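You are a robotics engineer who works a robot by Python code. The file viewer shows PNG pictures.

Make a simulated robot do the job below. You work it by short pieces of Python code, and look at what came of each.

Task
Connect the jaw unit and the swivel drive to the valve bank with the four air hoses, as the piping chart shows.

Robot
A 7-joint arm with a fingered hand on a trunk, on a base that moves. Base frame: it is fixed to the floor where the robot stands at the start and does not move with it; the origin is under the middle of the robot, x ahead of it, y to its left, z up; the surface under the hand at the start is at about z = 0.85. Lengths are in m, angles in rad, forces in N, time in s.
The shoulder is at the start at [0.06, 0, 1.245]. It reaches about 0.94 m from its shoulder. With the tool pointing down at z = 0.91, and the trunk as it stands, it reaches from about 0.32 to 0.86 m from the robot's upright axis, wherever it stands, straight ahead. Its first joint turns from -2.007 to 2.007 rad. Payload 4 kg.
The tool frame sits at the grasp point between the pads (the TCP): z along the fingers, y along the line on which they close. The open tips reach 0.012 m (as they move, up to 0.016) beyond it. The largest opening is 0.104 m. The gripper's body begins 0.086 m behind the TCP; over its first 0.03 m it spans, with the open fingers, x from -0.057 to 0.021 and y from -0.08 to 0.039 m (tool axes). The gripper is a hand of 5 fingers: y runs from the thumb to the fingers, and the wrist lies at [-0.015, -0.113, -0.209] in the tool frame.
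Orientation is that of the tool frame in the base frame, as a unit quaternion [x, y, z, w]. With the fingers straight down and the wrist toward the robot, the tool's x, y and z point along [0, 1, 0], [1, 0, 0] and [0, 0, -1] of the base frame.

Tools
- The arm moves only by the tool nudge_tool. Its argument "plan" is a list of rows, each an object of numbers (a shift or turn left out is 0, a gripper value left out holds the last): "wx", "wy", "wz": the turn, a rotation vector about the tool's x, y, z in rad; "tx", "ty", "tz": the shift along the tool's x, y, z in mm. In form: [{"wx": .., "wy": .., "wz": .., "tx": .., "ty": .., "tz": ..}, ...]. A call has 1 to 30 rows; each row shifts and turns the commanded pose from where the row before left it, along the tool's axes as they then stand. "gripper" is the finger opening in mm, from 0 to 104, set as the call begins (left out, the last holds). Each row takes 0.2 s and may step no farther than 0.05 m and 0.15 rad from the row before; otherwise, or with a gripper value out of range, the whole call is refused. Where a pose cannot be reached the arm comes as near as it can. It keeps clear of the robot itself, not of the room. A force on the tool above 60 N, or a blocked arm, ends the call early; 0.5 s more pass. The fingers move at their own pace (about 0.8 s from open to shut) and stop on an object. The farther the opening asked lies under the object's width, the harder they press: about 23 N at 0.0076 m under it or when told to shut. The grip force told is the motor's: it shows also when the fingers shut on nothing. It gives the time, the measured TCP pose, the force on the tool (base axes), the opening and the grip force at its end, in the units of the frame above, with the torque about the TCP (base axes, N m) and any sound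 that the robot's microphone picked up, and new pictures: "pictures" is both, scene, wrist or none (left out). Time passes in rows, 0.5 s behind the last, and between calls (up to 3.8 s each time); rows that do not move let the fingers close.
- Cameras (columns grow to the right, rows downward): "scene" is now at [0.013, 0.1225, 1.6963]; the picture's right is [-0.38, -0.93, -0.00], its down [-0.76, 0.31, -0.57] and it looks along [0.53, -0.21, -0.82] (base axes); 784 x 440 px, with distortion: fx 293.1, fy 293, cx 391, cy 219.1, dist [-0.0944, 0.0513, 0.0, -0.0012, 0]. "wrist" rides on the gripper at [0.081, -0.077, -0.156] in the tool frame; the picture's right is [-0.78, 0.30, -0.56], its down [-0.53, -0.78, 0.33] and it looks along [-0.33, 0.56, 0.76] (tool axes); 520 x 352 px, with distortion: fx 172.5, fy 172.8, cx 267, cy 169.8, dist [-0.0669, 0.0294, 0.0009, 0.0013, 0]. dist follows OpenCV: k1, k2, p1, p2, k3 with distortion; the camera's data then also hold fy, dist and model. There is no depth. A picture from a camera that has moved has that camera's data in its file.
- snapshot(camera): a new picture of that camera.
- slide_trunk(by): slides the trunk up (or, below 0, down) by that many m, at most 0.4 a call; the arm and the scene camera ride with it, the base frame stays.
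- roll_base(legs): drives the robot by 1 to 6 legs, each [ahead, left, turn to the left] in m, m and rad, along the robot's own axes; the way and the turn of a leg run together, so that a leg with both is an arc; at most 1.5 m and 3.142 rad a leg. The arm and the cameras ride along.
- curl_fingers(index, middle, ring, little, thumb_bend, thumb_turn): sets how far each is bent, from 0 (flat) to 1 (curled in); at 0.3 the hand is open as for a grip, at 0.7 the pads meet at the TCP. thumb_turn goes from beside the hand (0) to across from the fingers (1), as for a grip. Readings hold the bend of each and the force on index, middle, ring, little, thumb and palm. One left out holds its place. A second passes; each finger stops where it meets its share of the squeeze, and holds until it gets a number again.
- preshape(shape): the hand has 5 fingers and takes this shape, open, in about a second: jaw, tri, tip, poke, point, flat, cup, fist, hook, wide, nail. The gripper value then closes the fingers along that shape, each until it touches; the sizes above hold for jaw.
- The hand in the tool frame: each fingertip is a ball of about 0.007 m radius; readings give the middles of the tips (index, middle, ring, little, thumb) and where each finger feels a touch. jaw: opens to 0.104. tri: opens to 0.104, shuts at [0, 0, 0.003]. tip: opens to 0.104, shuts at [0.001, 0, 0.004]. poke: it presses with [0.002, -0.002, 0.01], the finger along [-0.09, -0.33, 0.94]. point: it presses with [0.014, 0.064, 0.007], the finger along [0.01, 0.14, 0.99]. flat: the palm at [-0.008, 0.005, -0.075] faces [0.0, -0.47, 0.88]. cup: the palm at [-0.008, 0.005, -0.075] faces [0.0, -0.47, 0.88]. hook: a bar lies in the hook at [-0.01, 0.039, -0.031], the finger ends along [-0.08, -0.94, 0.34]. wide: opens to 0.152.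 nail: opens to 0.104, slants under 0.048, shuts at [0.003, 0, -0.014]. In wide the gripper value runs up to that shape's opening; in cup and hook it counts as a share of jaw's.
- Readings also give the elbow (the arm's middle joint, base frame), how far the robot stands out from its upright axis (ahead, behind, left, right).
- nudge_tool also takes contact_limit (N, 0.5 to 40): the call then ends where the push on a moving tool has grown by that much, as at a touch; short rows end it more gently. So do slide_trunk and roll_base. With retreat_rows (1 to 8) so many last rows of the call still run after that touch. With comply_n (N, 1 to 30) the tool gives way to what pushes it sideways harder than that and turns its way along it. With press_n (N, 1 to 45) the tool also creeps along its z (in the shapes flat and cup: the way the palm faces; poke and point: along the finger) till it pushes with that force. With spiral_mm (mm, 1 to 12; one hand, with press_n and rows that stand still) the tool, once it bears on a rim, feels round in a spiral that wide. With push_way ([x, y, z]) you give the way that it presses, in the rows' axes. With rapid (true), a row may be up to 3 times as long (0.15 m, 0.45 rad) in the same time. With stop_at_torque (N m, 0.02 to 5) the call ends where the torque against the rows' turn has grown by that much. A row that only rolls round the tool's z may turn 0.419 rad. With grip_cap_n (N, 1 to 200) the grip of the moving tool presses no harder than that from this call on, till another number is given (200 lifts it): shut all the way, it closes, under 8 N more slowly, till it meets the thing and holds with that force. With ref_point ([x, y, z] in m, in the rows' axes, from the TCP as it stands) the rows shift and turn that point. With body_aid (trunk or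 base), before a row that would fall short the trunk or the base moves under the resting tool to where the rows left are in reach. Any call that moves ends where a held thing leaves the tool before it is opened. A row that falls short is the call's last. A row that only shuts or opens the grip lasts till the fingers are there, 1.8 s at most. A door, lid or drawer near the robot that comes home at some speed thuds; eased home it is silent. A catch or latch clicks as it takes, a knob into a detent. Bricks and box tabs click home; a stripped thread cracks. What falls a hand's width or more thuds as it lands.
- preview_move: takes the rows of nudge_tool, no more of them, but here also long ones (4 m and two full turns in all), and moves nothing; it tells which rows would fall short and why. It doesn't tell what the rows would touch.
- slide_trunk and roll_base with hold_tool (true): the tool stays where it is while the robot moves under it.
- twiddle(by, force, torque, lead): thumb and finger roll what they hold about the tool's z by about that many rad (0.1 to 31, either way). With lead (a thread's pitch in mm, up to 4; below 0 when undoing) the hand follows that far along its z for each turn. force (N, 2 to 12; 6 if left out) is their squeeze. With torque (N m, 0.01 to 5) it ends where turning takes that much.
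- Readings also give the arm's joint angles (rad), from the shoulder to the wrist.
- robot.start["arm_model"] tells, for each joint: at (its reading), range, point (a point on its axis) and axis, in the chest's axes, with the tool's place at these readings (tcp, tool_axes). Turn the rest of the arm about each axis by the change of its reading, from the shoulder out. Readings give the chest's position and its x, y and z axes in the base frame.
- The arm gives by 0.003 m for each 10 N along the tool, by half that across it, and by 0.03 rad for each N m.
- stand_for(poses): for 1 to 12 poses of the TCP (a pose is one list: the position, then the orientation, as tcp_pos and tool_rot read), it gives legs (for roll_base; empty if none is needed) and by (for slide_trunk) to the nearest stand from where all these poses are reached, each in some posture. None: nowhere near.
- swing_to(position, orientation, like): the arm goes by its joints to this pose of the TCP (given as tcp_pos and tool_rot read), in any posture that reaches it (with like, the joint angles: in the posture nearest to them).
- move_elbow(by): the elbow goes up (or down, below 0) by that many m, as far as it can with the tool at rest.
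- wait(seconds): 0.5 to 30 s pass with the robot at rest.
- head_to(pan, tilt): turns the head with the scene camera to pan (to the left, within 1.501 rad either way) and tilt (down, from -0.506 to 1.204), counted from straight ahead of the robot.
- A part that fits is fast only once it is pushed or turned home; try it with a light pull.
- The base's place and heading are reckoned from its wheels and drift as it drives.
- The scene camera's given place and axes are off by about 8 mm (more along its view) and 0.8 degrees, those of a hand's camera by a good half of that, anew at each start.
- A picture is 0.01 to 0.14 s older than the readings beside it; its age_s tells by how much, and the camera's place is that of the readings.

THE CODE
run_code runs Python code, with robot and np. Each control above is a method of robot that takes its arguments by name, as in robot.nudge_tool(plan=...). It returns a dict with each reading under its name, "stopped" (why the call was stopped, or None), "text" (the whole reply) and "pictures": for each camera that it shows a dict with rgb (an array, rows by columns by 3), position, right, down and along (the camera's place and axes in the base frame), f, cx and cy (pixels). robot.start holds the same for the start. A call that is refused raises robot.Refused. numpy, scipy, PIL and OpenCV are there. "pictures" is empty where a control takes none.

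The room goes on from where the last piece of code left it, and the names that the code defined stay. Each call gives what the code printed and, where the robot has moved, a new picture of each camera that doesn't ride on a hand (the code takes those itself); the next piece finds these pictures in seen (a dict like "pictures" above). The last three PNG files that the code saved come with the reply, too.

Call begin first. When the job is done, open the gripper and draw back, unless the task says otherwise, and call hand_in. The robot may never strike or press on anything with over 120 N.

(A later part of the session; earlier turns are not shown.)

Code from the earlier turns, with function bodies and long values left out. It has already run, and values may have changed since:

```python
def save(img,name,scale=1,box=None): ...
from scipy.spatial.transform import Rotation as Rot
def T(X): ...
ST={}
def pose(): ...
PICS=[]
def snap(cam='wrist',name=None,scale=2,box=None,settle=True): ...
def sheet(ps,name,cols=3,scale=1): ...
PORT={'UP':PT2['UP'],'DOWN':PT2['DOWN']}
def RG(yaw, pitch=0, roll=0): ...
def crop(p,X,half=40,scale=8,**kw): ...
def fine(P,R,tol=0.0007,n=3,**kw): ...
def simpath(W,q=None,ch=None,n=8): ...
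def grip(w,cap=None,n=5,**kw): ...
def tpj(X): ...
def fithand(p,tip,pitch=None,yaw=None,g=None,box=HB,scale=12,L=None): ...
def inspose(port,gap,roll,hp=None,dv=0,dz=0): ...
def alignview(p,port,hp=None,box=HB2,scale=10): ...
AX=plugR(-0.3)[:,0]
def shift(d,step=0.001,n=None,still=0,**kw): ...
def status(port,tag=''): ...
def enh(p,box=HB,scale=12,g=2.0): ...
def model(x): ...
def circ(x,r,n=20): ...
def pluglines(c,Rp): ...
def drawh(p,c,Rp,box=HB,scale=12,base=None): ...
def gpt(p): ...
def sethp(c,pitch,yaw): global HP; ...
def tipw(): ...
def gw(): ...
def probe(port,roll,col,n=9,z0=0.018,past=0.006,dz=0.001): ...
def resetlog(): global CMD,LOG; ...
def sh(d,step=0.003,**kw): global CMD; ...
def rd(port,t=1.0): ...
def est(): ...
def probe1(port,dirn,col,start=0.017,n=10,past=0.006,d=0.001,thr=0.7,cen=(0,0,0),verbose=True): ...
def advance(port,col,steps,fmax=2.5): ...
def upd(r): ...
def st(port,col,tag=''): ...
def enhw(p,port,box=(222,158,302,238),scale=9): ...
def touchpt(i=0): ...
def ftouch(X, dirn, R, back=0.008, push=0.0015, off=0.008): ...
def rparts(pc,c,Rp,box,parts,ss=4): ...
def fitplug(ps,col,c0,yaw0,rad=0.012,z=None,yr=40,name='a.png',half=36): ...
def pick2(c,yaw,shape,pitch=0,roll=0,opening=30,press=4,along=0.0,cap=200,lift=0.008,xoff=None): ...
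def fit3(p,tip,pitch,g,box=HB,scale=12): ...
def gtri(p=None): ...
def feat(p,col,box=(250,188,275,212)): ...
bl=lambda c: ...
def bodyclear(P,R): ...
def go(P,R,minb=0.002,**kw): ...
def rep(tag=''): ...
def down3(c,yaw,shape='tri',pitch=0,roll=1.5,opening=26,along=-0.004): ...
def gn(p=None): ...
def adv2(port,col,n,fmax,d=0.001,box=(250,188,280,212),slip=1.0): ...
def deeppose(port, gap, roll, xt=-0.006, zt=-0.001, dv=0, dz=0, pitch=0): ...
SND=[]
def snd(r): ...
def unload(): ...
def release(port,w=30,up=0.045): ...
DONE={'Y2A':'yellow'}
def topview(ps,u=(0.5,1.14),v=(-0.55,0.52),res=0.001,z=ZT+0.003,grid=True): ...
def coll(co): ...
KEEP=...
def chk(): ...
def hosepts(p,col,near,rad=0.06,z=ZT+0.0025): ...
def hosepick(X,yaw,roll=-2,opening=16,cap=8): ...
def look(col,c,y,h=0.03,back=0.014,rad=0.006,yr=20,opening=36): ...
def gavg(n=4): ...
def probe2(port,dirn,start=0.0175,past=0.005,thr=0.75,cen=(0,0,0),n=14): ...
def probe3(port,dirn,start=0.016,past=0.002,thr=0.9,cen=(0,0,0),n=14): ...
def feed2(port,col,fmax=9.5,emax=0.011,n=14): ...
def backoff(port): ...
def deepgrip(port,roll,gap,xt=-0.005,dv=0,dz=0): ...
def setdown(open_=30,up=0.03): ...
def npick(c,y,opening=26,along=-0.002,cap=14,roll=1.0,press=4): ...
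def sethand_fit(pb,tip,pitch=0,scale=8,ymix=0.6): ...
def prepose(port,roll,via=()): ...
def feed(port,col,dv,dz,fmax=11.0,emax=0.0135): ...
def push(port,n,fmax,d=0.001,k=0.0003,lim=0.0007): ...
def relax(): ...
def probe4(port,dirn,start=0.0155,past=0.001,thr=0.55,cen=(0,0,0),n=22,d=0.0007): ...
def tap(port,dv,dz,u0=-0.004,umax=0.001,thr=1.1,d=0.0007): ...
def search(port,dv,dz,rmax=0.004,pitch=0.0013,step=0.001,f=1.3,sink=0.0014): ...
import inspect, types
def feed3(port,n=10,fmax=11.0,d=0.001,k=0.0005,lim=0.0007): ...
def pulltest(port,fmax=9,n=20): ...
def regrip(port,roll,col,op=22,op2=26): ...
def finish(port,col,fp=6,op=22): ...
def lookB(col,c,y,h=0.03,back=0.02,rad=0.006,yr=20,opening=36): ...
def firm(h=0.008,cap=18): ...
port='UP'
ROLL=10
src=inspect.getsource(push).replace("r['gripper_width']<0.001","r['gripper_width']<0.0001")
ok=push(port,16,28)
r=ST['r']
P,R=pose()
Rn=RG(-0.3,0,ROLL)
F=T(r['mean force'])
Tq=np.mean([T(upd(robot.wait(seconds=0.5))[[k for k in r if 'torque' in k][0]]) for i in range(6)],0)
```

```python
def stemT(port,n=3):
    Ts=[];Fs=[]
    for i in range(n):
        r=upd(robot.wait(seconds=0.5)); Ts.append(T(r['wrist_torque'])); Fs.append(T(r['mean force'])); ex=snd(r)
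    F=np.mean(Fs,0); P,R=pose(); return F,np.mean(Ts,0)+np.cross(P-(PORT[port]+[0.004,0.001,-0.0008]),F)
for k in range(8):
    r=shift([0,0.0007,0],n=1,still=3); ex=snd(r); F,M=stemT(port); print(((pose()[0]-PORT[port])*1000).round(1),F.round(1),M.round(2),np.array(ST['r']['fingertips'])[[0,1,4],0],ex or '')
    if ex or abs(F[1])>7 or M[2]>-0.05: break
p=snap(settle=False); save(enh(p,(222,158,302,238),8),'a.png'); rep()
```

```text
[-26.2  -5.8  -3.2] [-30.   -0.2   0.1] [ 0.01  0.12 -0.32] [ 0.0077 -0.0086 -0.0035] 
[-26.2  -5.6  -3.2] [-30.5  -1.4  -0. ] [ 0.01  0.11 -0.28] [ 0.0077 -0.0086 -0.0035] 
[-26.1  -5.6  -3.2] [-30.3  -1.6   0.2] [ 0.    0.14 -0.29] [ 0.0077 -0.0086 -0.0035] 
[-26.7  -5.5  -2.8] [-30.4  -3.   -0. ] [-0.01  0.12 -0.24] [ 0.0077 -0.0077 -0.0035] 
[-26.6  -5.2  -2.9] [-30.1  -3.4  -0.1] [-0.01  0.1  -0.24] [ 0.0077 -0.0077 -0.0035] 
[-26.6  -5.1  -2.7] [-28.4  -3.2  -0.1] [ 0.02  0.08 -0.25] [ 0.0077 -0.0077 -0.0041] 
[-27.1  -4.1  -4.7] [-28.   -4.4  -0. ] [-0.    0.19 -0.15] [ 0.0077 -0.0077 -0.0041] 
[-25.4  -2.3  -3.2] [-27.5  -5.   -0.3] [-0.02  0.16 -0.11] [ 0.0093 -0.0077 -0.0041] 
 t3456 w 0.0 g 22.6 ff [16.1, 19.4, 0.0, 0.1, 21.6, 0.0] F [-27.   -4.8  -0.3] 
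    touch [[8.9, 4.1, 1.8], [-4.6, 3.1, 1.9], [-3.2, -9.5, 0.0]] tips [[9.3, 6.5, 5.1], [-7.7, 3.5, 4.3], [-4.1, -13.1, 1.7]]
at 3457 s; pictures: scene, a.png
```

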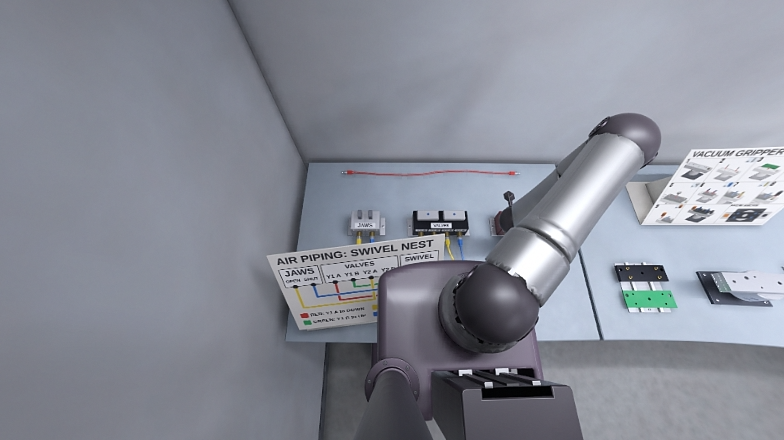

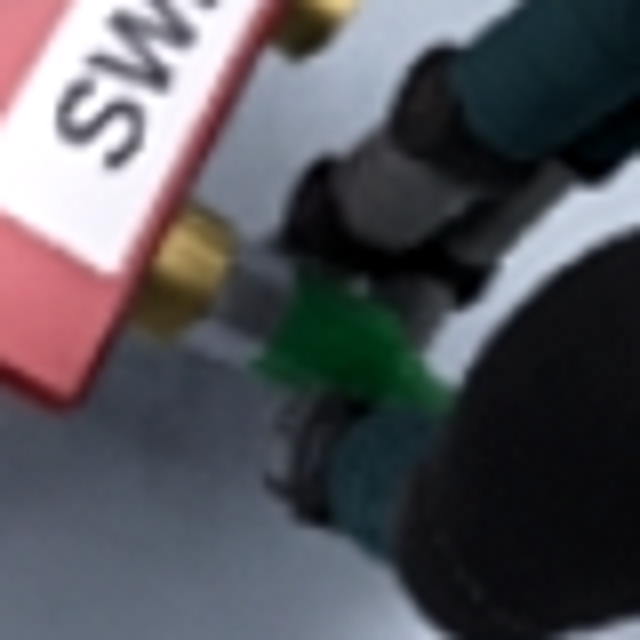

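```python
def push2(port,n,fmax,d=0.001,flat=6.0):
    out=[]; F,M=stemT(port,2)
    for i in range(n):
        dv=np.clip(-M[2]*0.004,-0.0007,0.0007) if abs(M[2])>0.08 else 0; dz=np.clip(M[1]*0.004,-0.0005,0.0005) if abs(M[1])>0.10 else 0
        if abs(F[1])>flat and dv*F[1]<0: dv=0
        if abs(F[2])>flat/2 and dz*F[2]<0: dz=0
        d_=d*2 if F[0]>-9 else d
        r=shift(AX*d_+[0,dv,dz],n=1,still=3); ex=snd(r); F,M=stemT(port,2); P,R=pose(); out.append(snap(settle=False)); r=ST['r']; f=np.array(r['fingertips'])*1000
        print(((P-PORT[port])*1000).round(1),'F',F.round(1),'M',M.round(2),r['gripper_width'],r['finger forces'][:2],r['finger forces'][4],'x',f[[0,1,4],0].round(1),ex or '')
        if ex or -F[0]>fmax or r['finger forces'][4]<8 or (P-PORT[port])[0]+f[0,0]/1000>-0.0095 or f[4,0]<-6.5: break
    sheet([enh(p,(222,158,302,238),6) for p in (out[0],out[len(out)//2],out[-1])],'a.png',3); return bool(ex)
ok=push2(port,7,33); print(ok); rep()
```

```text
[-23.8  -3.1  -4. ] F [-24.1  -4.6  -0.9] M [-0.05  0.09 -0.16] 0.0 [16.2, 21.1] 21.5 x [ 9.3 -7.7 -4.1] 
[-23.6  -2.9  -4.1] F [-25.9  -4.8  -0.5] M [-0.05  0.13 -0.18] 0.0 [16.4, 22.1] 21.6 x [ 9.3 -7.7 -4.1] 
[-24.3  -1.8  -3. ] F [-27.9  -5.3  -2.4] M [ 0.    0.07 -0.15] 0.0 [16.9, 24.0] 21.3 x [ 9.3 -7.7 -3.3] 
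[-24.2  -1.7  -3. ] F [-29.4  -5.6  -3.4] M [-0.01  0.05 -0.17] 0.0 [17.2, 25.1] 21.4 x [ 9.3 -7.7 -3.3] 
[-23.1  -1.5  -2.7] F [-31.5  -6.1  -1.5] M [-0.03  0.11 -0.17] 0.0 [17.2, 26.0] 21.4 x [ 9.3 -7.7 -3.3] 
[-23.1  -1.4  -2.6] F [-31.5  -5.6  -2.8] M [-0.01  0.05 -0.15] 0.0 [17.5, 26.4] 21.4 x [ 9.1 -7.7 -3.3] 
[-23.6  -0.3  -2.6] F [-33.2  -6.5  -2.8] M [ 0.    0.07 -0.12] 0.0 [17.7, 27.7] 21.0 x [ 8.6 -7.7 -3.3] 
False
 t3471 w 0.0 g 22.8 ff [17.7, 27.7, 0.0, 0.1, 21.0, 0.0] F [-33.4  -6.5  -2.7] 
    touch [[9.0, 5.1, 2.4], [-5.1, 3.7, 2.0], [-3.4, -8.3, -0.2]] tips [[8.6, 8.0, 6.2], [-7.7, 3.5, 4.3], [-3.3, -13.4, 2.2]]
at 3471 s; pictures: scene, a.png
```

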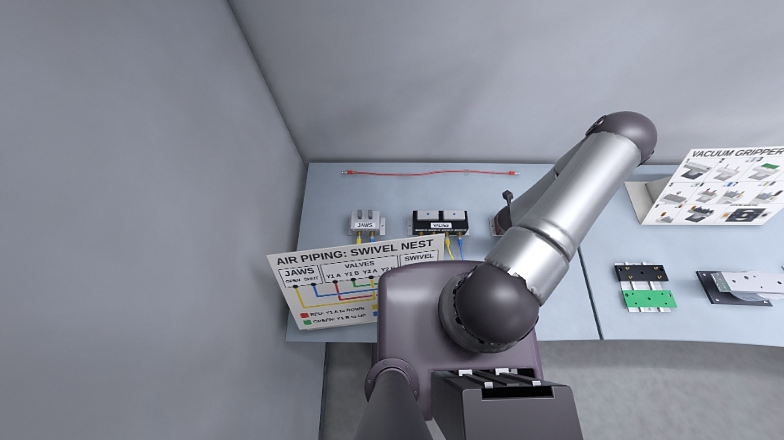

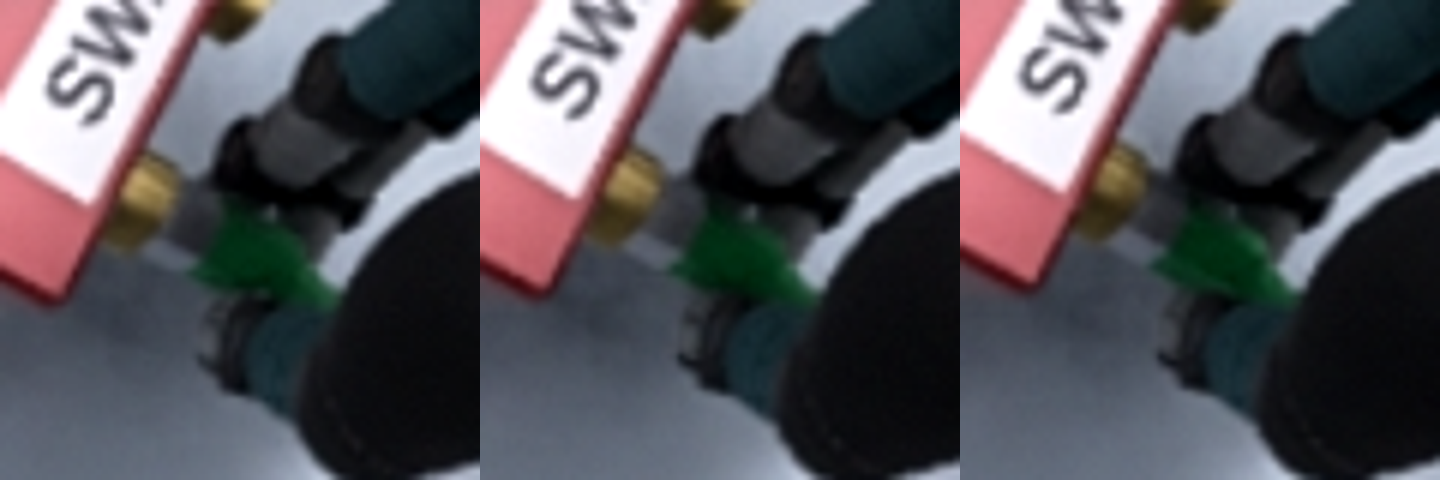

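```python
def pulltest(port,fmax=9,n=20):
    out=[]
    for i in range(n):
        F=T(ST['r']['mean force']); d=0.003 if F[0]<-7 else 0.0015
        lat=np.clip(np.where(np.abs(F)>0.8,F,0)*0.0003,-0.0007,0.0007)*[0,1,1]
        r=shift(-AX*d+lat,n=2,still=3); ex=snd(r); F=T(r['mean force']); P,R=pose(); p=snap(settle=False); out.append(p)
        print(((P-PORT[port])*1000).round(1),'F',F.round(1),r['gripper_width'],np.array(r['fingertips'])[[0,1,4],0],ex or '')
        if F[0]>fmax or r['finger forces'][4]<8: break
    return out
o2=pulltest(port,13,22)
sheet([enh(q_,(222,158,302,238),6) for q_ in (o2[0],o2[len(o2)//2],o2[-1])],'a.png',3)
```

```text
[-23.7  -0.4  -2.8] F [-30.7  -5.8  -0.3] 0.0 [ 0.0095 -0.0077 -0.0033] 
[-23.9  -0.4  -2.8] F [-24.4  -4.9  -0.3] 0.0 [ 0.0095 -0.0077 -0.0033] 
[-24.   -0.1  -3.4] F [-19.2  -3.5  -0.2] 0.0 [ 0.0095 -0.0077 -0.0033] 
[-24.3  -0.2  -3.4] F [-15.7  -2.8  -0.1] 0.0 [ 0.0088 -0.0077 -0.0017] 
[-25.3  -0.8  -2.4] F [-10.1  -1.4  -0.1] 0.0 [ 0.0088 -0.0077 -0.0017] 
[-24.3  -0.5  -3.5] F [-5.1 -0.7  0.2] 0.0 [ 0.0088 -0.0077 -0.0017] 
[-24.6  -0.9  -3.1] F [-3.4 -0.2  0.1] 0.0 [ 0.0088 -0.0077 -0.0017] 
[-25.4  -1.4  -2.4] F [-0.9 -1.  -0. ] 0.0 [ 0.0086 -0.0077 -0.0012] 
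[-26.9  -0.8  -0.9] F [ 1.8 -0.9 -1.8] 0.0 [ 0.0086 -0.0077 -0.0012] 
[-27.2  -1.1  -1. ] F [ 4.7 -0.2 -0.9] 0.0 [ 0.0086 -0.0088 -0.0012] 
[-27.2  -1.   -1.4] F [ 5.3 -0.7 -0.1] 0.0 [ 0.0086 -0.0088 -0.0012] 
[-26.9  -1.8  -1.3] F [ 8.3  0.2 -0. ] 0.0 [ 0.0087 -0.0088 -0.001 ] 
[-27.   -2.   -1.6] F [8.8 0.6 0.4] 0.0 [ 0.0087 -0.0088 -0.001 ] 
[-28.3  -0.3  -1. ] F [11.7  1.1 -0. ] 0.0 [ 0.0094 -0.0081 -0.0001] 
[-28.9  -0.   -0.7] F [14.   0.7 -0. ] 0.0 [ 0.0094 -0.0081  0.0013]
at 3488 s; pictures: scene, a.png
```

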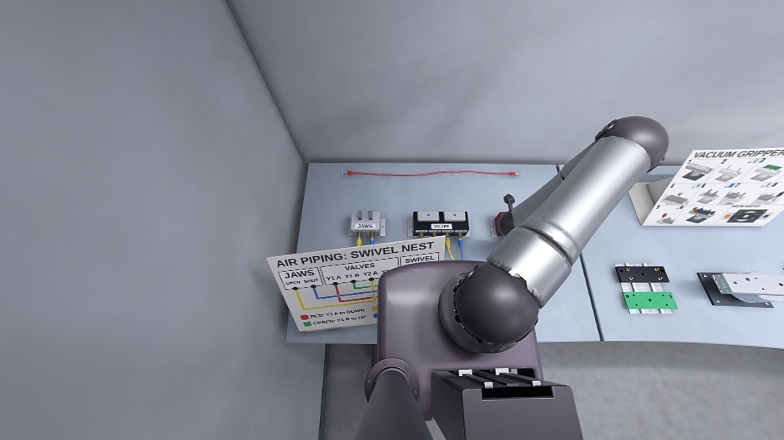

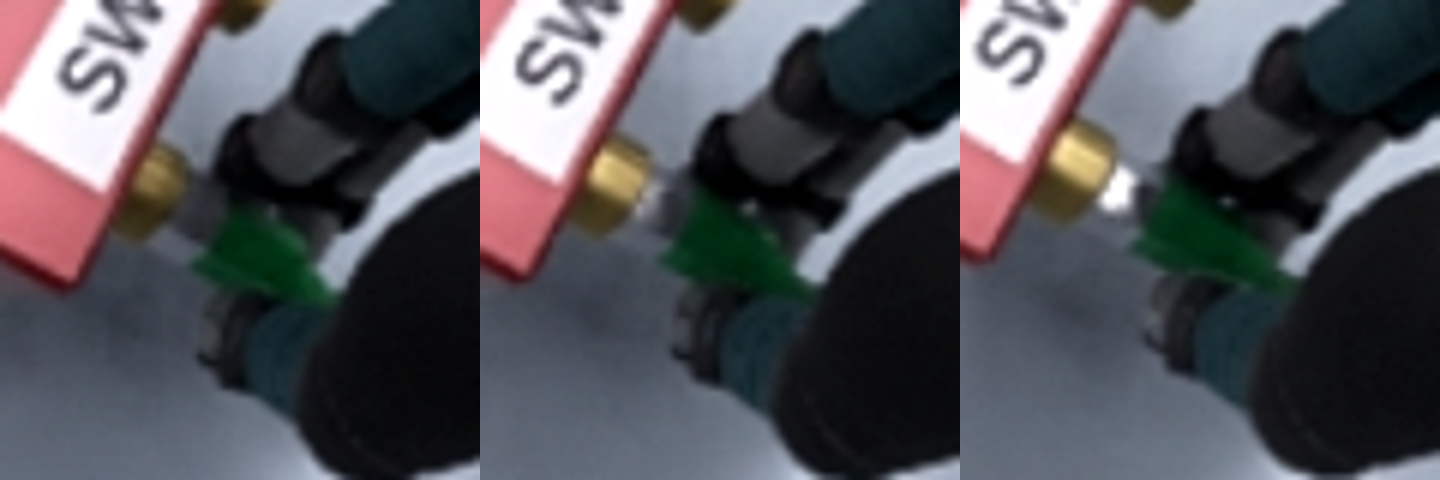

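```python
unload(); unload(); grip(26); P0,R0=pose(); go(P0+R0@[0,0,-0.035]+[-0.008,0,0],R0,step=0.006); p=snap('wrist','w.png',2)
X=PORT[port]+[-0.015,0,0]; sheet([crop(q_,X,32,9)[0] for q_ in (o2[-1],p)],'a.png',2); DONE[port]='green'; print(DONE,SND[-3:])
```

```text
unloaded [-1.4  0.2  0.1]
unloaded [-1.4  0.2  0.1]
P [ 0.7456 -0.2643  0.919 ] err 0.0025 0.002 q [ 0.82  1.33  0.13  1.92  0.83 -0.64 -0.03] psi 10 clr 0.172 F [ 0.3 -0.1  0.6] g 0.1 0.0262  []
{'Y2A': 'yellow', 'OPEN': 'yellow', 'Y2B': 'blue', 'SHUT': 'blue', 'Y1B': 'green', 'UP': 'green'} [(1841.6, {'heard': 'snap'}), (2611.7, {'heard': 'snap'}), (2927.2, {'heard': 'snap'})]
at 3496 s; pictures: scene, w.png, a.png
```

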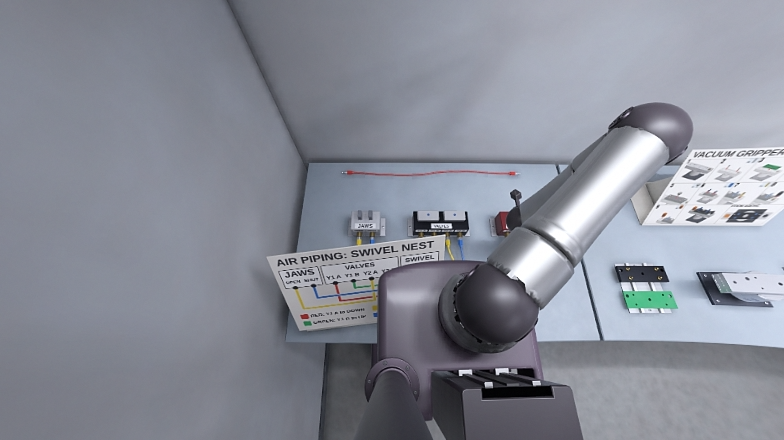

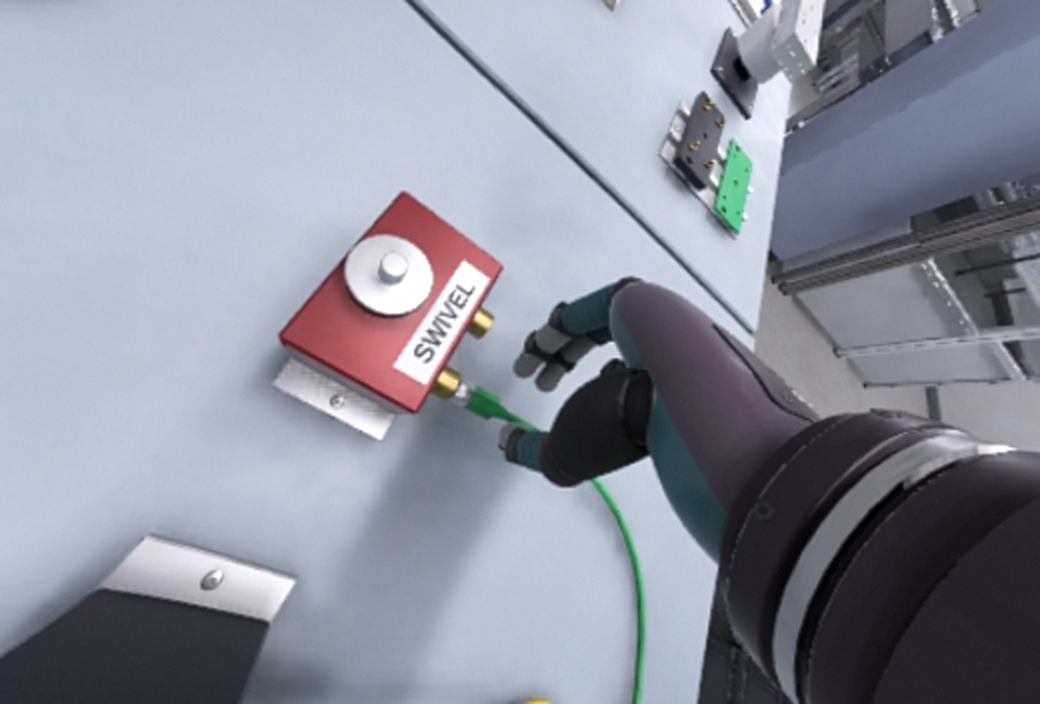

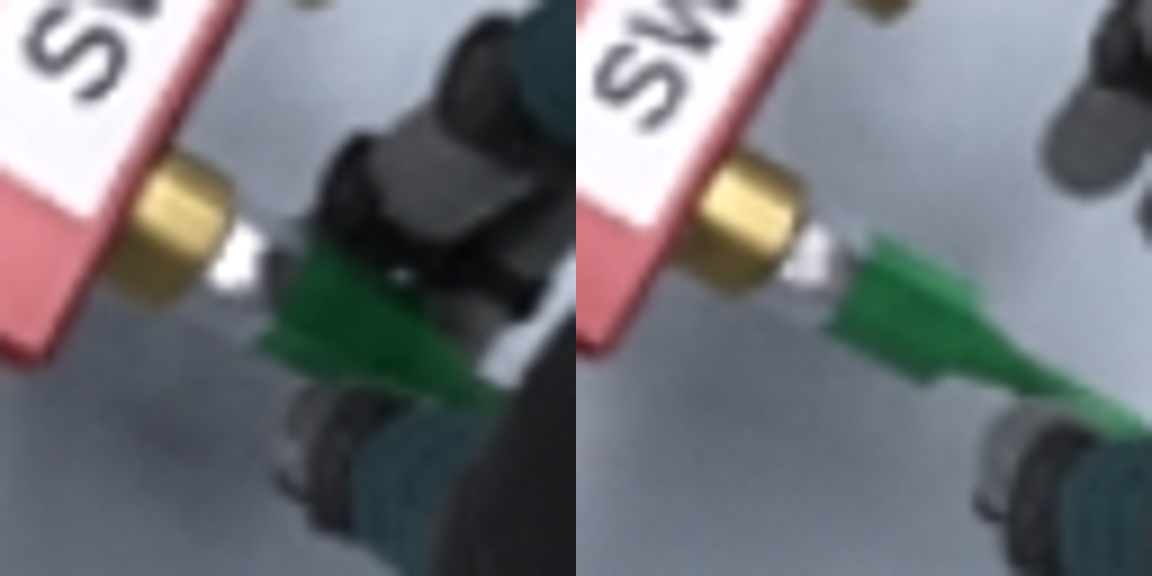

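```python
deepgrip(port,ROLL,0.0,-0.003,dz=-0.0005,dv=0.0005); unload()
o=[snap(settle=False)]
for i in range(14):
    F,M=stemT(port,2); print(((pose()[0]-PORT[port])*1000).round(1),F.round(1),M.round(2),np.array(ST['r']['fingertips'])[[0,1,4],0])
    if F[0]>14: break
    lat=np.clip(np.where(np.abs(F)>0.8,F,0)*0.0003,-0.0007,0.0007)*[0,1,1]
    shift(-AX*0.0015+lat,n=2,still=2)
o.append(snap(settle=False))
sheet([crop(q_,PORT[port]+[-0.012,0,0],26,11)[0] for q_ in o],'a.png',2)
```

```text
P [ 0.7616 -0.2573  0.8838] err 0.0018 0.004 q [ 0.77  1.43  0.14  1.81  0.87 -0.64 -0.04] psi 11 clr 0.177 F [-0.3 -0.1  0.5] g 0.0 0.0262  []
soft t3504 w 0.0092 g 8.4 ff [3.4, 3.8, 0.0, 0.0, 6.9, 0.0] F [-0.1  0.2  0.1] 
    touch [[7.1, 6.4, 2.3], [-7.7, 7.4, 1.1], [0.9, -7.4, -1.7]] tips [[8.0, 12.5, 4.4], [-8.2, 11.1, 4.2], [0.3, -11.1, 3.2]]
firm t3506 w 0.0073 g 22.4 ff [8.8, 8.6, 0.0, 0.0, 18.2, 0.1] F [-0.4  1.5 -0.1] 
    touch [[7.5, 8.4, -1.0], [-6.5, 8.1, -0.2], [-0.4, -5.9, -3.0]] tips [[7.8, 11.3, 3.2], [-7.9, 9.7, 4.1], [0.4, -9.6, 2.3]]
unloaded [0.4 0.4 0.4]
[-18.9   2.9  -4.8] [-2.4 -0.5 -0. ] [ 0.02 -0.01 -0.02] [ 0.0103 -0.0063  0.0023]
[-18.4   3.2  -4.7] [-1.9  1.2 -1.2] [ 0.04 -0.03 -0.12] [ 0.0111 -0.0075  0.0021]
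[-19.2   4.4  -5.3] [-1.3 -1.1 -4.2] [ 0.05 -0.09 -0.09] [ 0.0121 -0.0095  0.0005]
[-20.2   5.3  -7.1] [ 2.4 -0.9 -3.9] [ 0.06 -0.06 -0.1 ] [ 0.0087 -0.0088  0.0005]
[-19.6   5.2  -7.2] [ 5.3  0.1 -2.6] [ 0.05 -0.03 -0.09] [ 0.008  -0.0106  0.0001]
[-19.4   4.5  -6.3] [ 8.   1.9 -3.1] [ 0.06 -0.04 -0.08] [ 0.008  -0.0091  0.0001]
[-19.8   4.5  -6.3] [10.1  1.4 -3.5] [ 0.04 -0.03 -0.11] [ 0.008  -0.0091  0.0001]
[-21.2   4.4  -6.6] [11.6  0.1 -2.1] [ 0.02 -0.01 -0.09] [ 0.0075 -0.0074  0.0001]
[-24.2   5.3  -9.3] [10.3  0.5 -1.9] [ 0.02 -0.03 -0.1 ] [ 0.0069 -0.0072  0.0001]
[-27.8   5.7 -11.1] [ 6.4  1.9 -1.4] [-0.03  0.   -0.19] [ 0.0078 -0.0102  0.0016]
[-28.3   6.8 -10.2] [ 8.6  3.4 -1.9] [-0.    0.01 -0.12] [ 0.0078 -0.012   0.0032]
[-28.4   6.5 -11. ] [10.9  2.9 -0. ] [ 0.02  0.05 -0.12] [ 0.0078 -0.012   0.0014]
[-30.1   7.7 -11.1] [12.3  2.4 -0.2] [-0.01  0.03 -0.11] [ 0.0069 -0.012   0.0029]
[-31.    7.8 -10.5] [13.3  2.  -0.1] [ 0.04  0.06 -0.06] [ 0.0069 -0.012   0.003 ]
at 3538 s; pictures: scene, b.png, a.png
```

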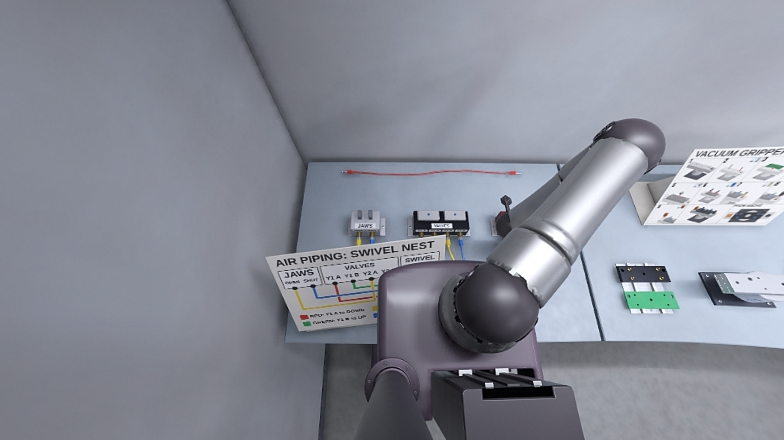

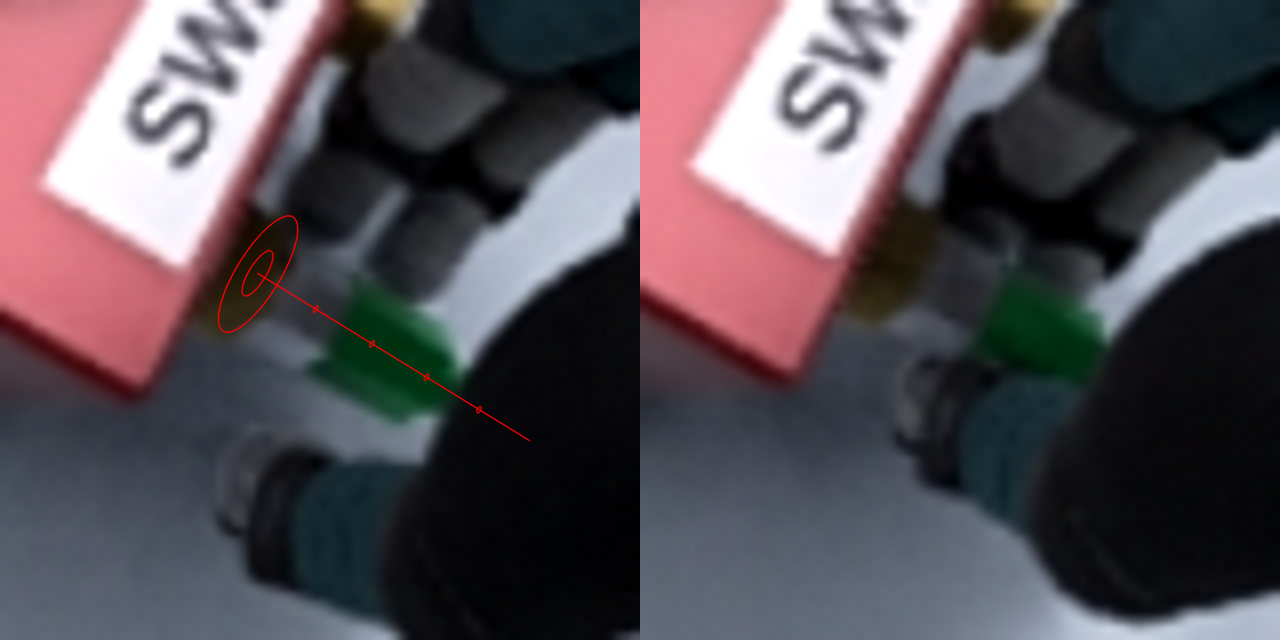

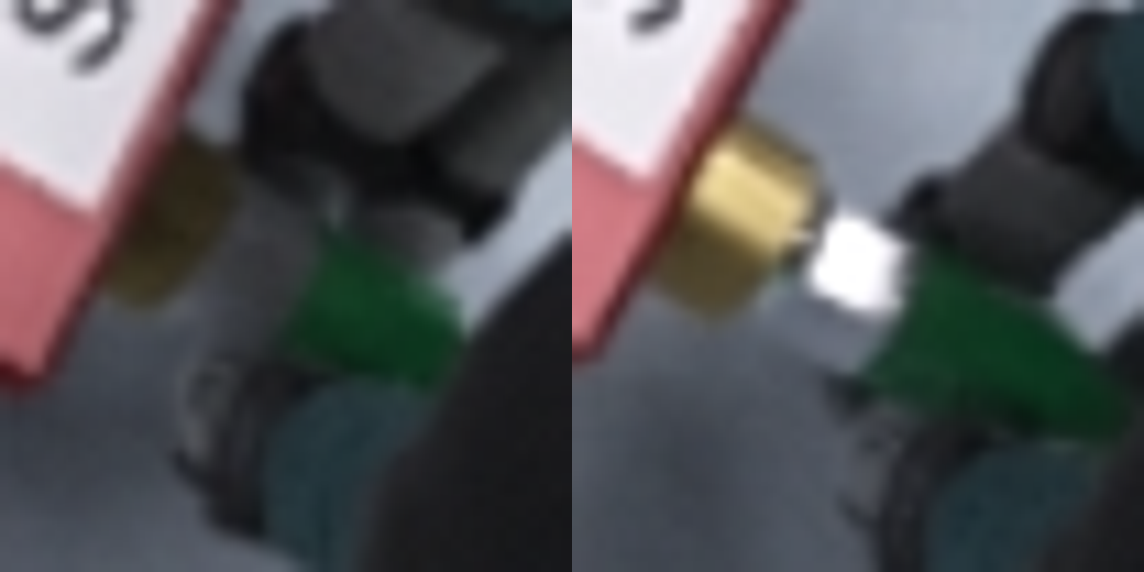

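```python
p_seat=p
for k in range(6):
    F=T(ST['r']['mean force'])
    if F[0]<2.5: break
    shift(AX*min(0.002,F[0]*0.0003),n=1,still=3)
print(T(ST['r']['mean force'])); grip(28); P0,R0=pose(); go(P0+R0@[0,0,-0.035],R0,step=0.006); go(p_seat['P'],p_seat['R'],step=0.006); fine(p_seat['P'],p_seat['R']); p=snap()
X=PORT[port]+[-0.015,0,0]; sheet([crop(q_,X,26,12)[0] for q_ in (p_seat,p)],'a.png',2)
```

```text
[ 1.9352  2.4123 -0.14  ]
P [ 0.7492 -0.2563  0.9097] err 0.0022 0.000 q [ 0.8   1.34  0.14  1.91  0.84 -0.64 -0.02] psi 10 clr 0.168 F [-0.3 -0.7  1. ] g 0.1 0.0281  []
P [ 0.7456 -0.2634  0.9191] err 0.0007 0.003 q [ 0.81  1.31  0.13  1.93  0.83 -0.63 -0.02] psi 9 clr 0.172 F [-0.4 -0.8 -0.5] g 0.1 0.0281  []
at 3551 s; pictures: scene, a.png
```

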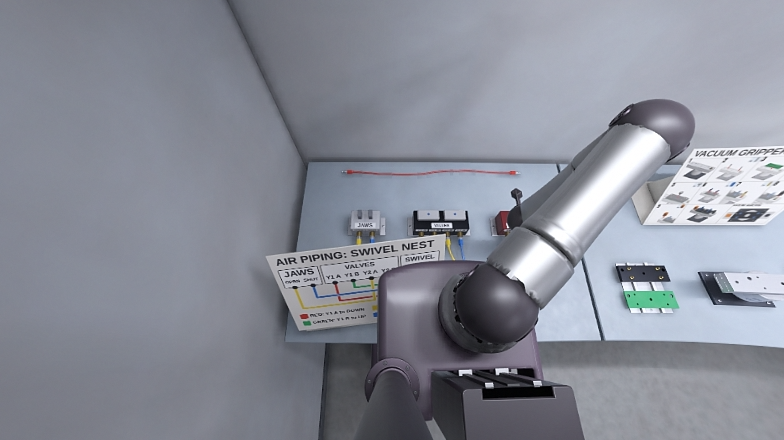

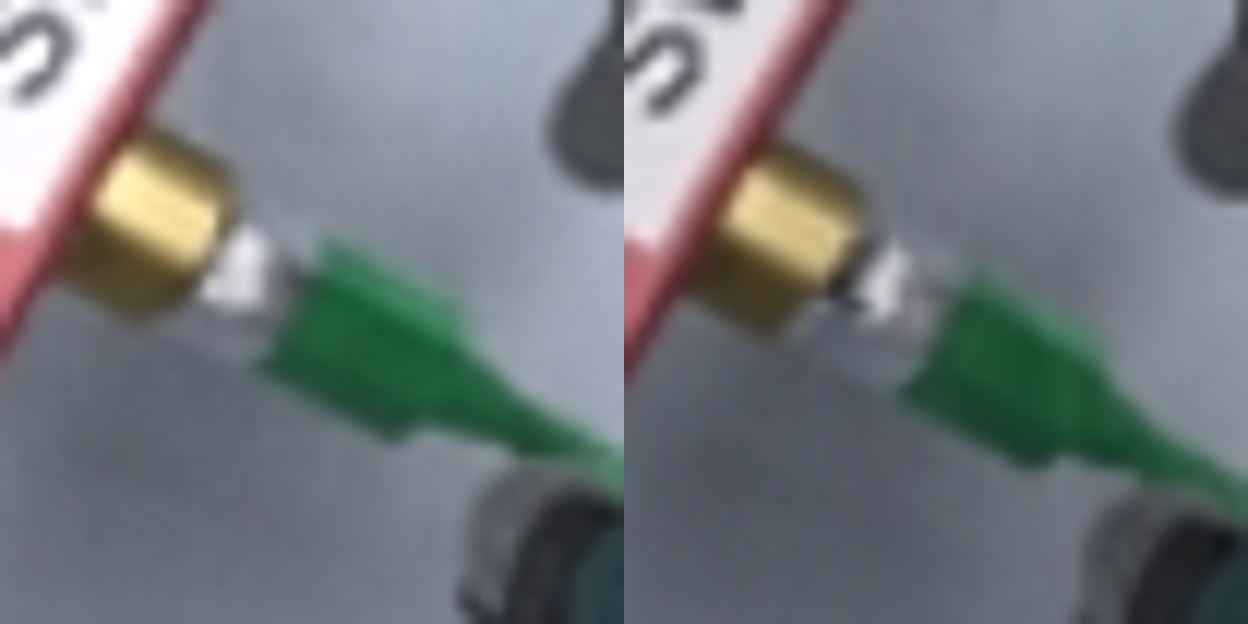

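```python
DONE.pop('UP'); grip(26)
_snap=snap
def snap(cam='wrist',name=None,scale=2,box=None,settle=True):
    if settle: upd(robot.wait(seconds=0.5))
    rr=robot.snapshot(camera=cam); p=rr['pictures'][cam]
    if 'heard' in rr or 'heard' in rr.get('text',''): print('   >> (snapshot)',rr.get('heard'),rr.get('text','')[:200]); SND.append((ST['r']['t'],'snapshot'))
    p['P'],p['R']=pose(); p['r']=ST['r']; PICS.append(p); p['id']=len(PICS)-1
    if name: save(p['rgb'],name,scale,box)
    return p
if 'snap' in KEEP: KEEP['snap']=snap
P,R=deeppose(port,0.002,ROLL,xt=-0.0125,dv=0.0005,dz=0.0); go(P+R@[0,0,-0.03],R,step=0.006)
deepgrip(port,ROLL,0.002,-0.0125,dz=0.0,dv=0.0005); unload(); print(stemT(port))
```

```text
P [ 0.7513 -0.2628  0.9158] err 0.0009 0.008 q [ 0.8   1.33  0.13  1.91  0.84 -0.62 -0.02] psi 10 clr 0.173 F [ 0.3  0.2 -0.1] g 0.0 0.0252  []
P [ 0.7497 -0.2573  0.8839] err 0.0024 0.008 q [ 0.79  1.42  0.14  1.84  0.84 -0.65 -0.02] psi 11 clr 0.172 F [-1.  -0.4 -0.4] g 0.0 0.0252  []
soft t3561 w 0.007 g 5.4 ff [3.6, 2.0, 0.0, 0.0, 5.3, 0.0] F [-0.5 -0.1  0.2] 
    touch [[9.7, 3.8, 2.8], [-5.3, 4.2, 2.1], [-0.1, -10.0, -0.6]] tips [[9.2, 8.1, 3.9], [-9.2, 7.0, 3.3], [0.1, -13.6, 3.1]]
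firm t3562 w 0.003 g 23.0 ff [15.5, 9.8, 0.0, 0.0, 20.9, 0.0] F [-2.1  0.4  0. ] 
    touch [[2.1, 5.2, -2.3], [-6.9, 2.2, -0.4], [-0.2, -8.3, -3.9]] tips [[1.4, 7.2, 4.5], [-10.2, 3.3, 2.1], [-0.2, -11.7, 1.6]]
unloaded [ 0.8 -0.1  0.2]
(array([ 0.7258,  0.1377, -0.1267]), array([ 0.0079, -0.0239,  0.0159]))
at 3566 s; pictures: scene, b.png
```

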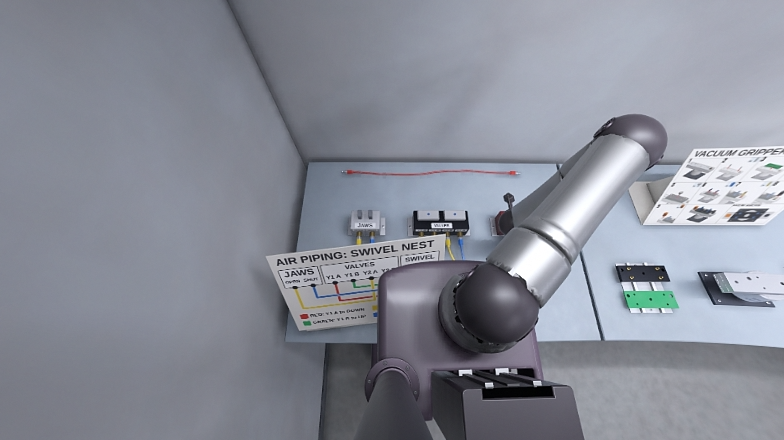

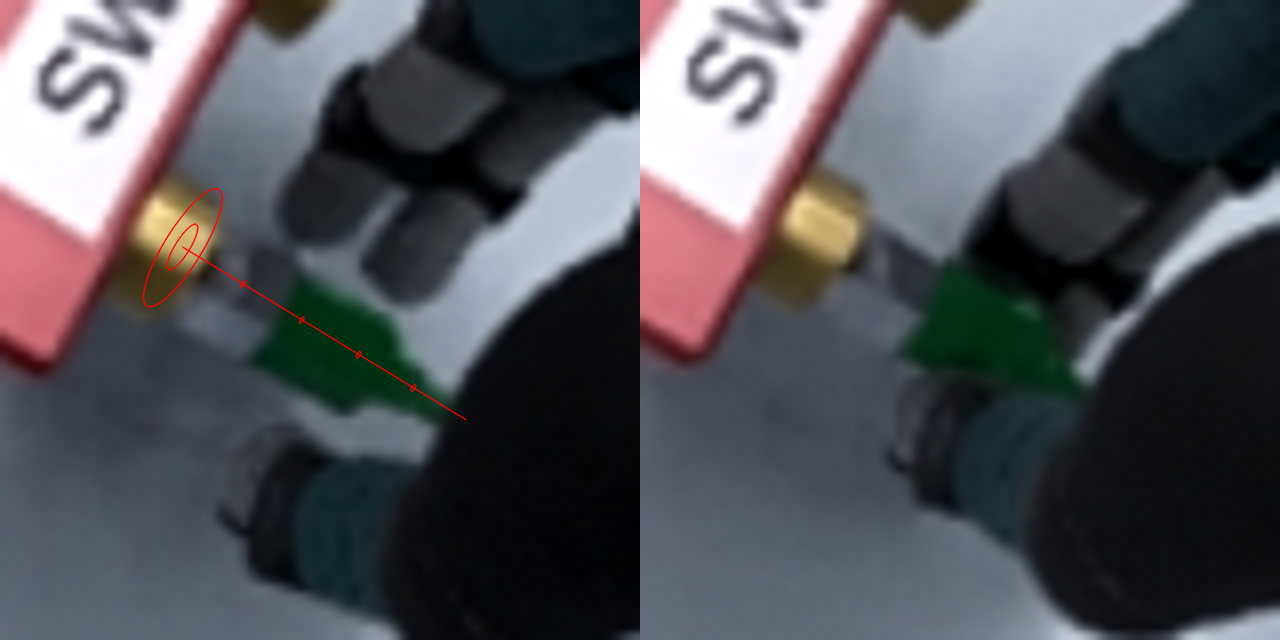

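```python
ok=push2(port,22,32); print(ok); rep()
```

```text
[-28.9   0.6  -3.8] F [-8.8 -2.2  0. ] M [ 0.01  0.02 -0.08] 0.0007 [17.1, 5.9] 19.4 x [12.  -9.7  1. ] 
[-29.1  -0.1  -2.4] F [-10.8  -1.7   0.2] M [-0.    0.02 -0.13] 0.0007 [17.3, 6.0] 19.9 x [12.  -9.7  1. ] 
[-28.8  -0.   -2.7] F [-13.   -2.4   0.1] M [ 0.01  0.   -0.13] 0.0007 [17.5, 6.6] 19.4 x [12.  -9.7  1. ] 
[-28.6  -0.1  -2.8] F [-14.4  -3.1   0. ] M [-0.01  0.01 -0.11] 0.0007 [17.4, 7.2] 19.4 x [12.  -9.7 -0.4] 
[-27.2   0.9  -3.2] F [-16.   -3.8   0.1] M [ 0.01  0.   -0.11] 0.0007 [18.2, 7.3] 19.2 x [12.  -9.7 -0.4] 
[-27.    1.1  -2.7] F [-16.1  -4.4  -0. ] M [ 0.02 -0.   -0.13] 0.0007 [19.5, 7.3] 19.3 x [12.  -9.7 -0.4] 
[-25.8   1.7  -5.2] F [-18.1  -4.9   0.4] M [ 0.01  0.05 -0.11] 0.0007 [20.0, 7.8] 19.3 x [12.  -9.7 -0.4] 
[-24.6   0.9  -4.7] F [-18.2  -4.8  -0.2] M [ 0.    0.04 -0.13] 0.0007 [20.0, 8.3] 19.1 x [12.  -9.7 -0.8] 
[-25.8   0.8  -3.5] F [-18.2  -4.8  -0.6] M [ 0.02 -0.   -0.12] 0.0007 [20.1, 8.5] 19.2 x [11.5 -9.7 -0.8] 
[-25.3   1.   -3.7] F [-20.2  -5.3  -0.7] M [ 0.03 -0.02 -0.12] 0.0007 [20.1, 9.2] 19.3 x [11.5 -9.7 -0.8] 
[-24.2  -0.   -5.7] F [-20.9  -5.2  -0.7] M [-0.01  0.04 -0.19] 0.0007 [20.0, 9.9] 19.1 x [11.5 -9.7 -0.8] 
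[-23.9   3.   -4.5] F [-21.2  -6.4  -1.3] M [ 0.03 -0.05 -0.11] 0.001 [20.7, 9.9] 18.9 x [ 11.5 -10.   -0.8] 
[-22.8   1.8  -5.3] F [-22.5  -5.8  -1. ] M [-0.01  0.   -0.12] 0.001 [20.1, 10.6] 19.2 x [ 11.5 -10.   -2.2] 
[-22.6   2.   -5.2] F [-23.4  -5.7  -2.9] M [ 0.03 -0.03 -0.17] 0.001 [20.8, 11.0] 19.2 x [ 11.5 -10.   -2.2] 
[-23.2   1.9  -6.3] F [-24.4  -6.9  -2.2] M [ 0.   -0.01 -0.16] 0.0009 [21.0, 12.0] 19.1 x [ 11.5 -10.   -2.1] 
[-23.2   2.2  -6.2] F [-25.   -7.5  -3. ] M [ 0.01 -0.06 -0.15] 0.0009 [21.6, 12.3] 18.9 x [ 11.5 -10.3  -2.1] 
[-22.3   1.8  -5.6] F [-26.4  -7.7  -3.5] M [ 0.01 -0.07 -0.15] 0.0009 [21.9, 13.0] 18.9 x [ 11.5 -10.3  -2.1] 
[-22.    2.   -5.7] F [-28.3  -8.   -3.6] M [ 0.02 -0.04 -0.15] 0.0009 [22.1, 14.0] 18.9 x [ 11.5 -10.3  -2.1] 
[-20.8   3.9  -5.8] F [-28.7  -8.   -3.8] M [ 0.01 -0.05 -0.15] 0.0009 [21.9, 14.5] 18.9 x [ 11.5 -10.3  -3.1] 
False
 t3604 w 0.0009 g 23.1 ff [21.9, 14.5, 0.0, 0.1, 18.9, 0.1] F [-28.8  -7.9  -3.9] 
    touch [[12.1, 9.3, -4.9], [-8.3, 3.5, -3.3], [-2.4, -4.6, -6.5]] tips [[11.5, 7.5, 4.4], [-10.3, 1.6, 2.1], [-3.1, -7.4, 1.0]]
at 3604 s; pictures: scene, a.png
```

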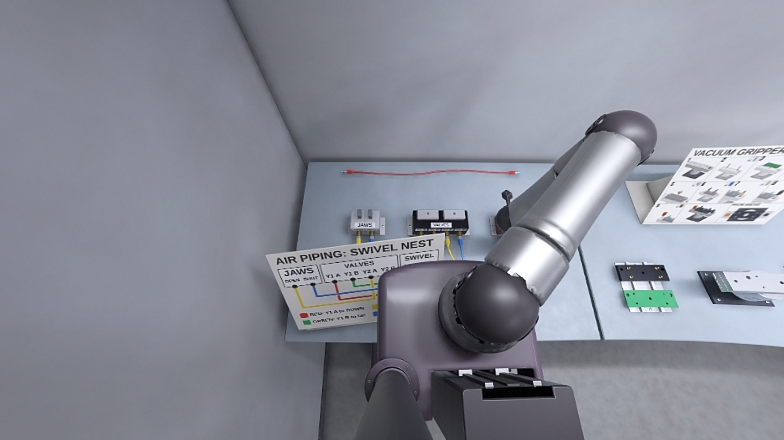

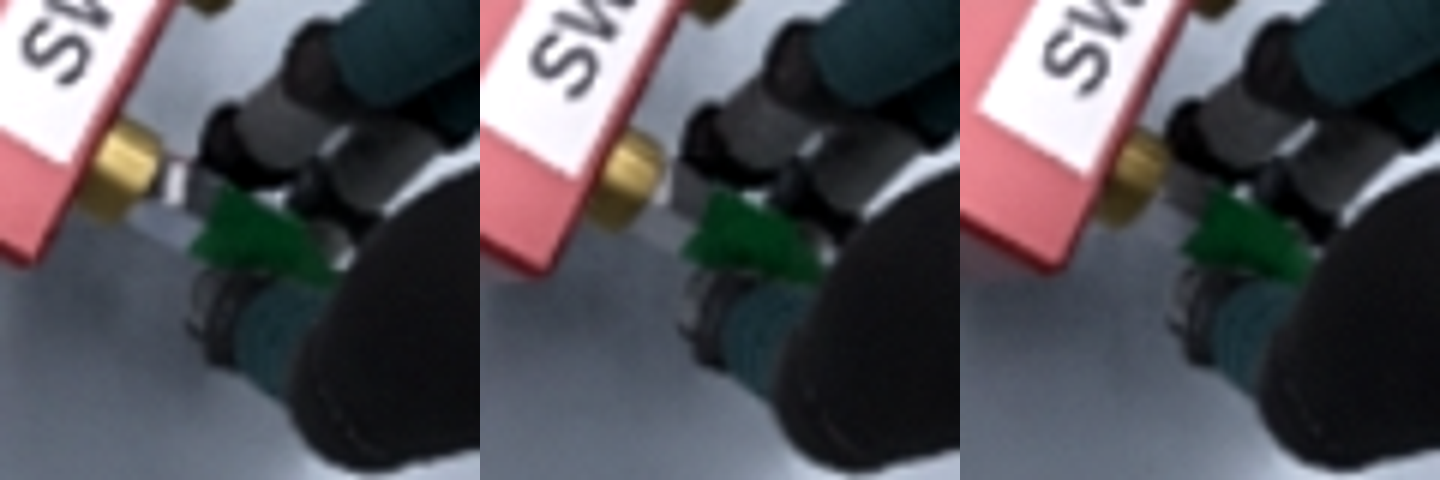

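```python
for k in range(12):
    F=T(ST['r']['mean force'])
    if np.linalg.norm(F)<2.5: break
    shift(np.clip(F*0.00035,-0.003,0.003),n=2,still=3)
print(T(ST['r']['mean force'])); grip(28); P0,R0=pose(); go(P0+R0@[0,0,-0.035],R0,step=0.006); p_out=p; go(p_seat['P'],p_seat['R'],step=0.006); fine(p_seat['P'],p_seat['R']); p=snap()
X=PORT[port]+[-0.015,0,0]; sheet([crop(q_,X,26,11)[0] for q_ in (p_seat,p_out,p)],'a.png',3); p_up2=p
```

```text
[-0.5139 -0.8509 -1.29  ]
P [ 0.7564 -0.2609  0.9167] err 0.0010 0.000 q [ 0.79  1.33  0.14  1.9   0.88 -0.62 -0.05] psi 10 clr 0.174 F [0.3 0.2 0. ] g 0.0 0.0284  []
P [ 0.746  -0.2635  0.9188] err 0.0007 0.002 q [ 0.81  1.32  0.13  1.92  0.84 -0.63 -0.04] psi 10 clr 0.174 F [-0.3  0.3  0.6] g 0.1 0.0284  []
at 3620 s; pictures: scene, a.png
```

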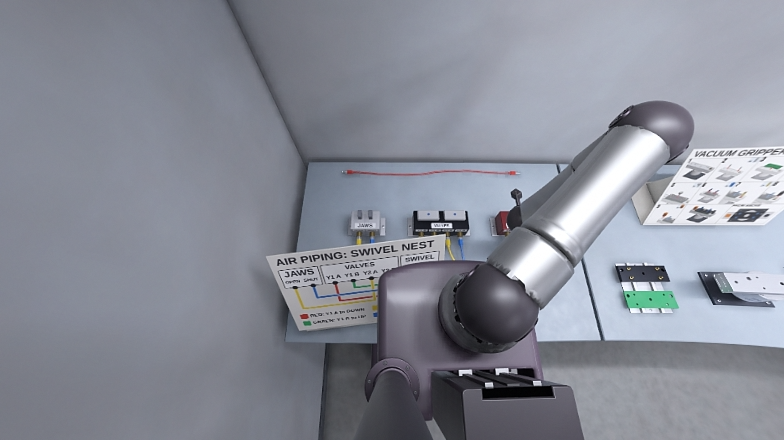

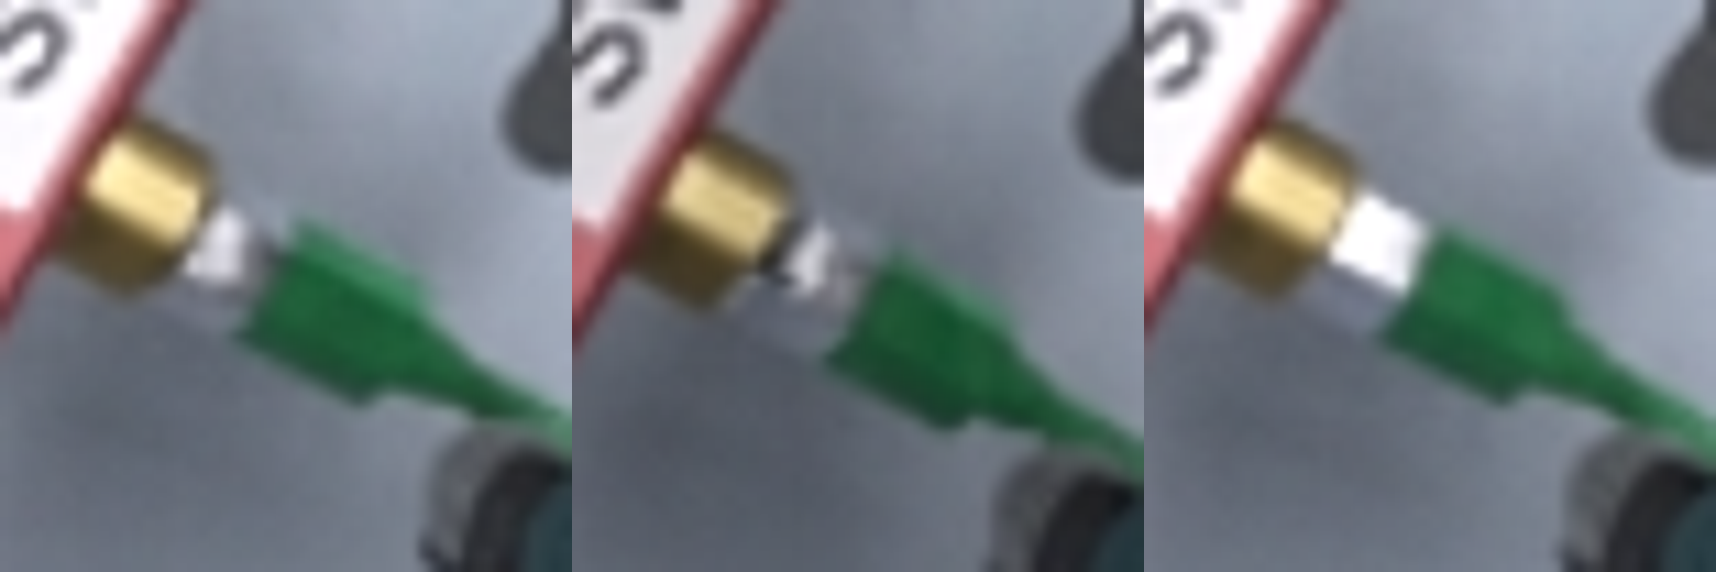

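```python
P0,R0=pose()
W=[(np.array([0.77,-0.25,1.0]),R0),(np.array([0.90,-0.05,1.02]),RG(15)),(np.array([0.97,0.18,1.0]),RG(40)),(np.array([1.04,0.28,0.95]),RG(88)),(np.array([1.063,0.32,0.843]),RG(88))]
q=simpath(W)
```

```text
[ 0.77 -0.25  1.  ] clear 0.165 chest 0.107 margin 0.61 |q6|min 0.55 [ 0.72  1.06  0.13  2.05  1.09 -0.55 -0.19] psi 7 (23, 24)
[ 0.9  -0.05  1.02] clear 0.100 chest 0.127 margin 0.59 |q6|min 0.60 [ 0.19  1.12  0.37  1.89  1.48 -0.94 -0.3 ] psi 21 (23, 24)
[0.97 0.18 1.  ] clear 0.120 chest 0.147 margin 0.79 |q6|min 0.97 [-0.19  1.3   0.52  1.51  1.53 -1.07 -0.59] psi 31 (20, 24)
[1.04 0.28 0.95] clear 0.049 chest 0.122 margin 0.98 |q6|min 0.62 [-0.26  1.45  0.45  1.25  1.16 -0.62 -1.08] psi 28 (4, 37)
[1.063 0.32  0.843] clear 0.026 chest 0.061 margin 0.68 |q6|min 0.57 [-0.39  1.82  0.48  0.72  1.3  -0.57 -1.32] psi 32 (6, 37)
at 3620 s; pictures: none, as the robot has not moved
```

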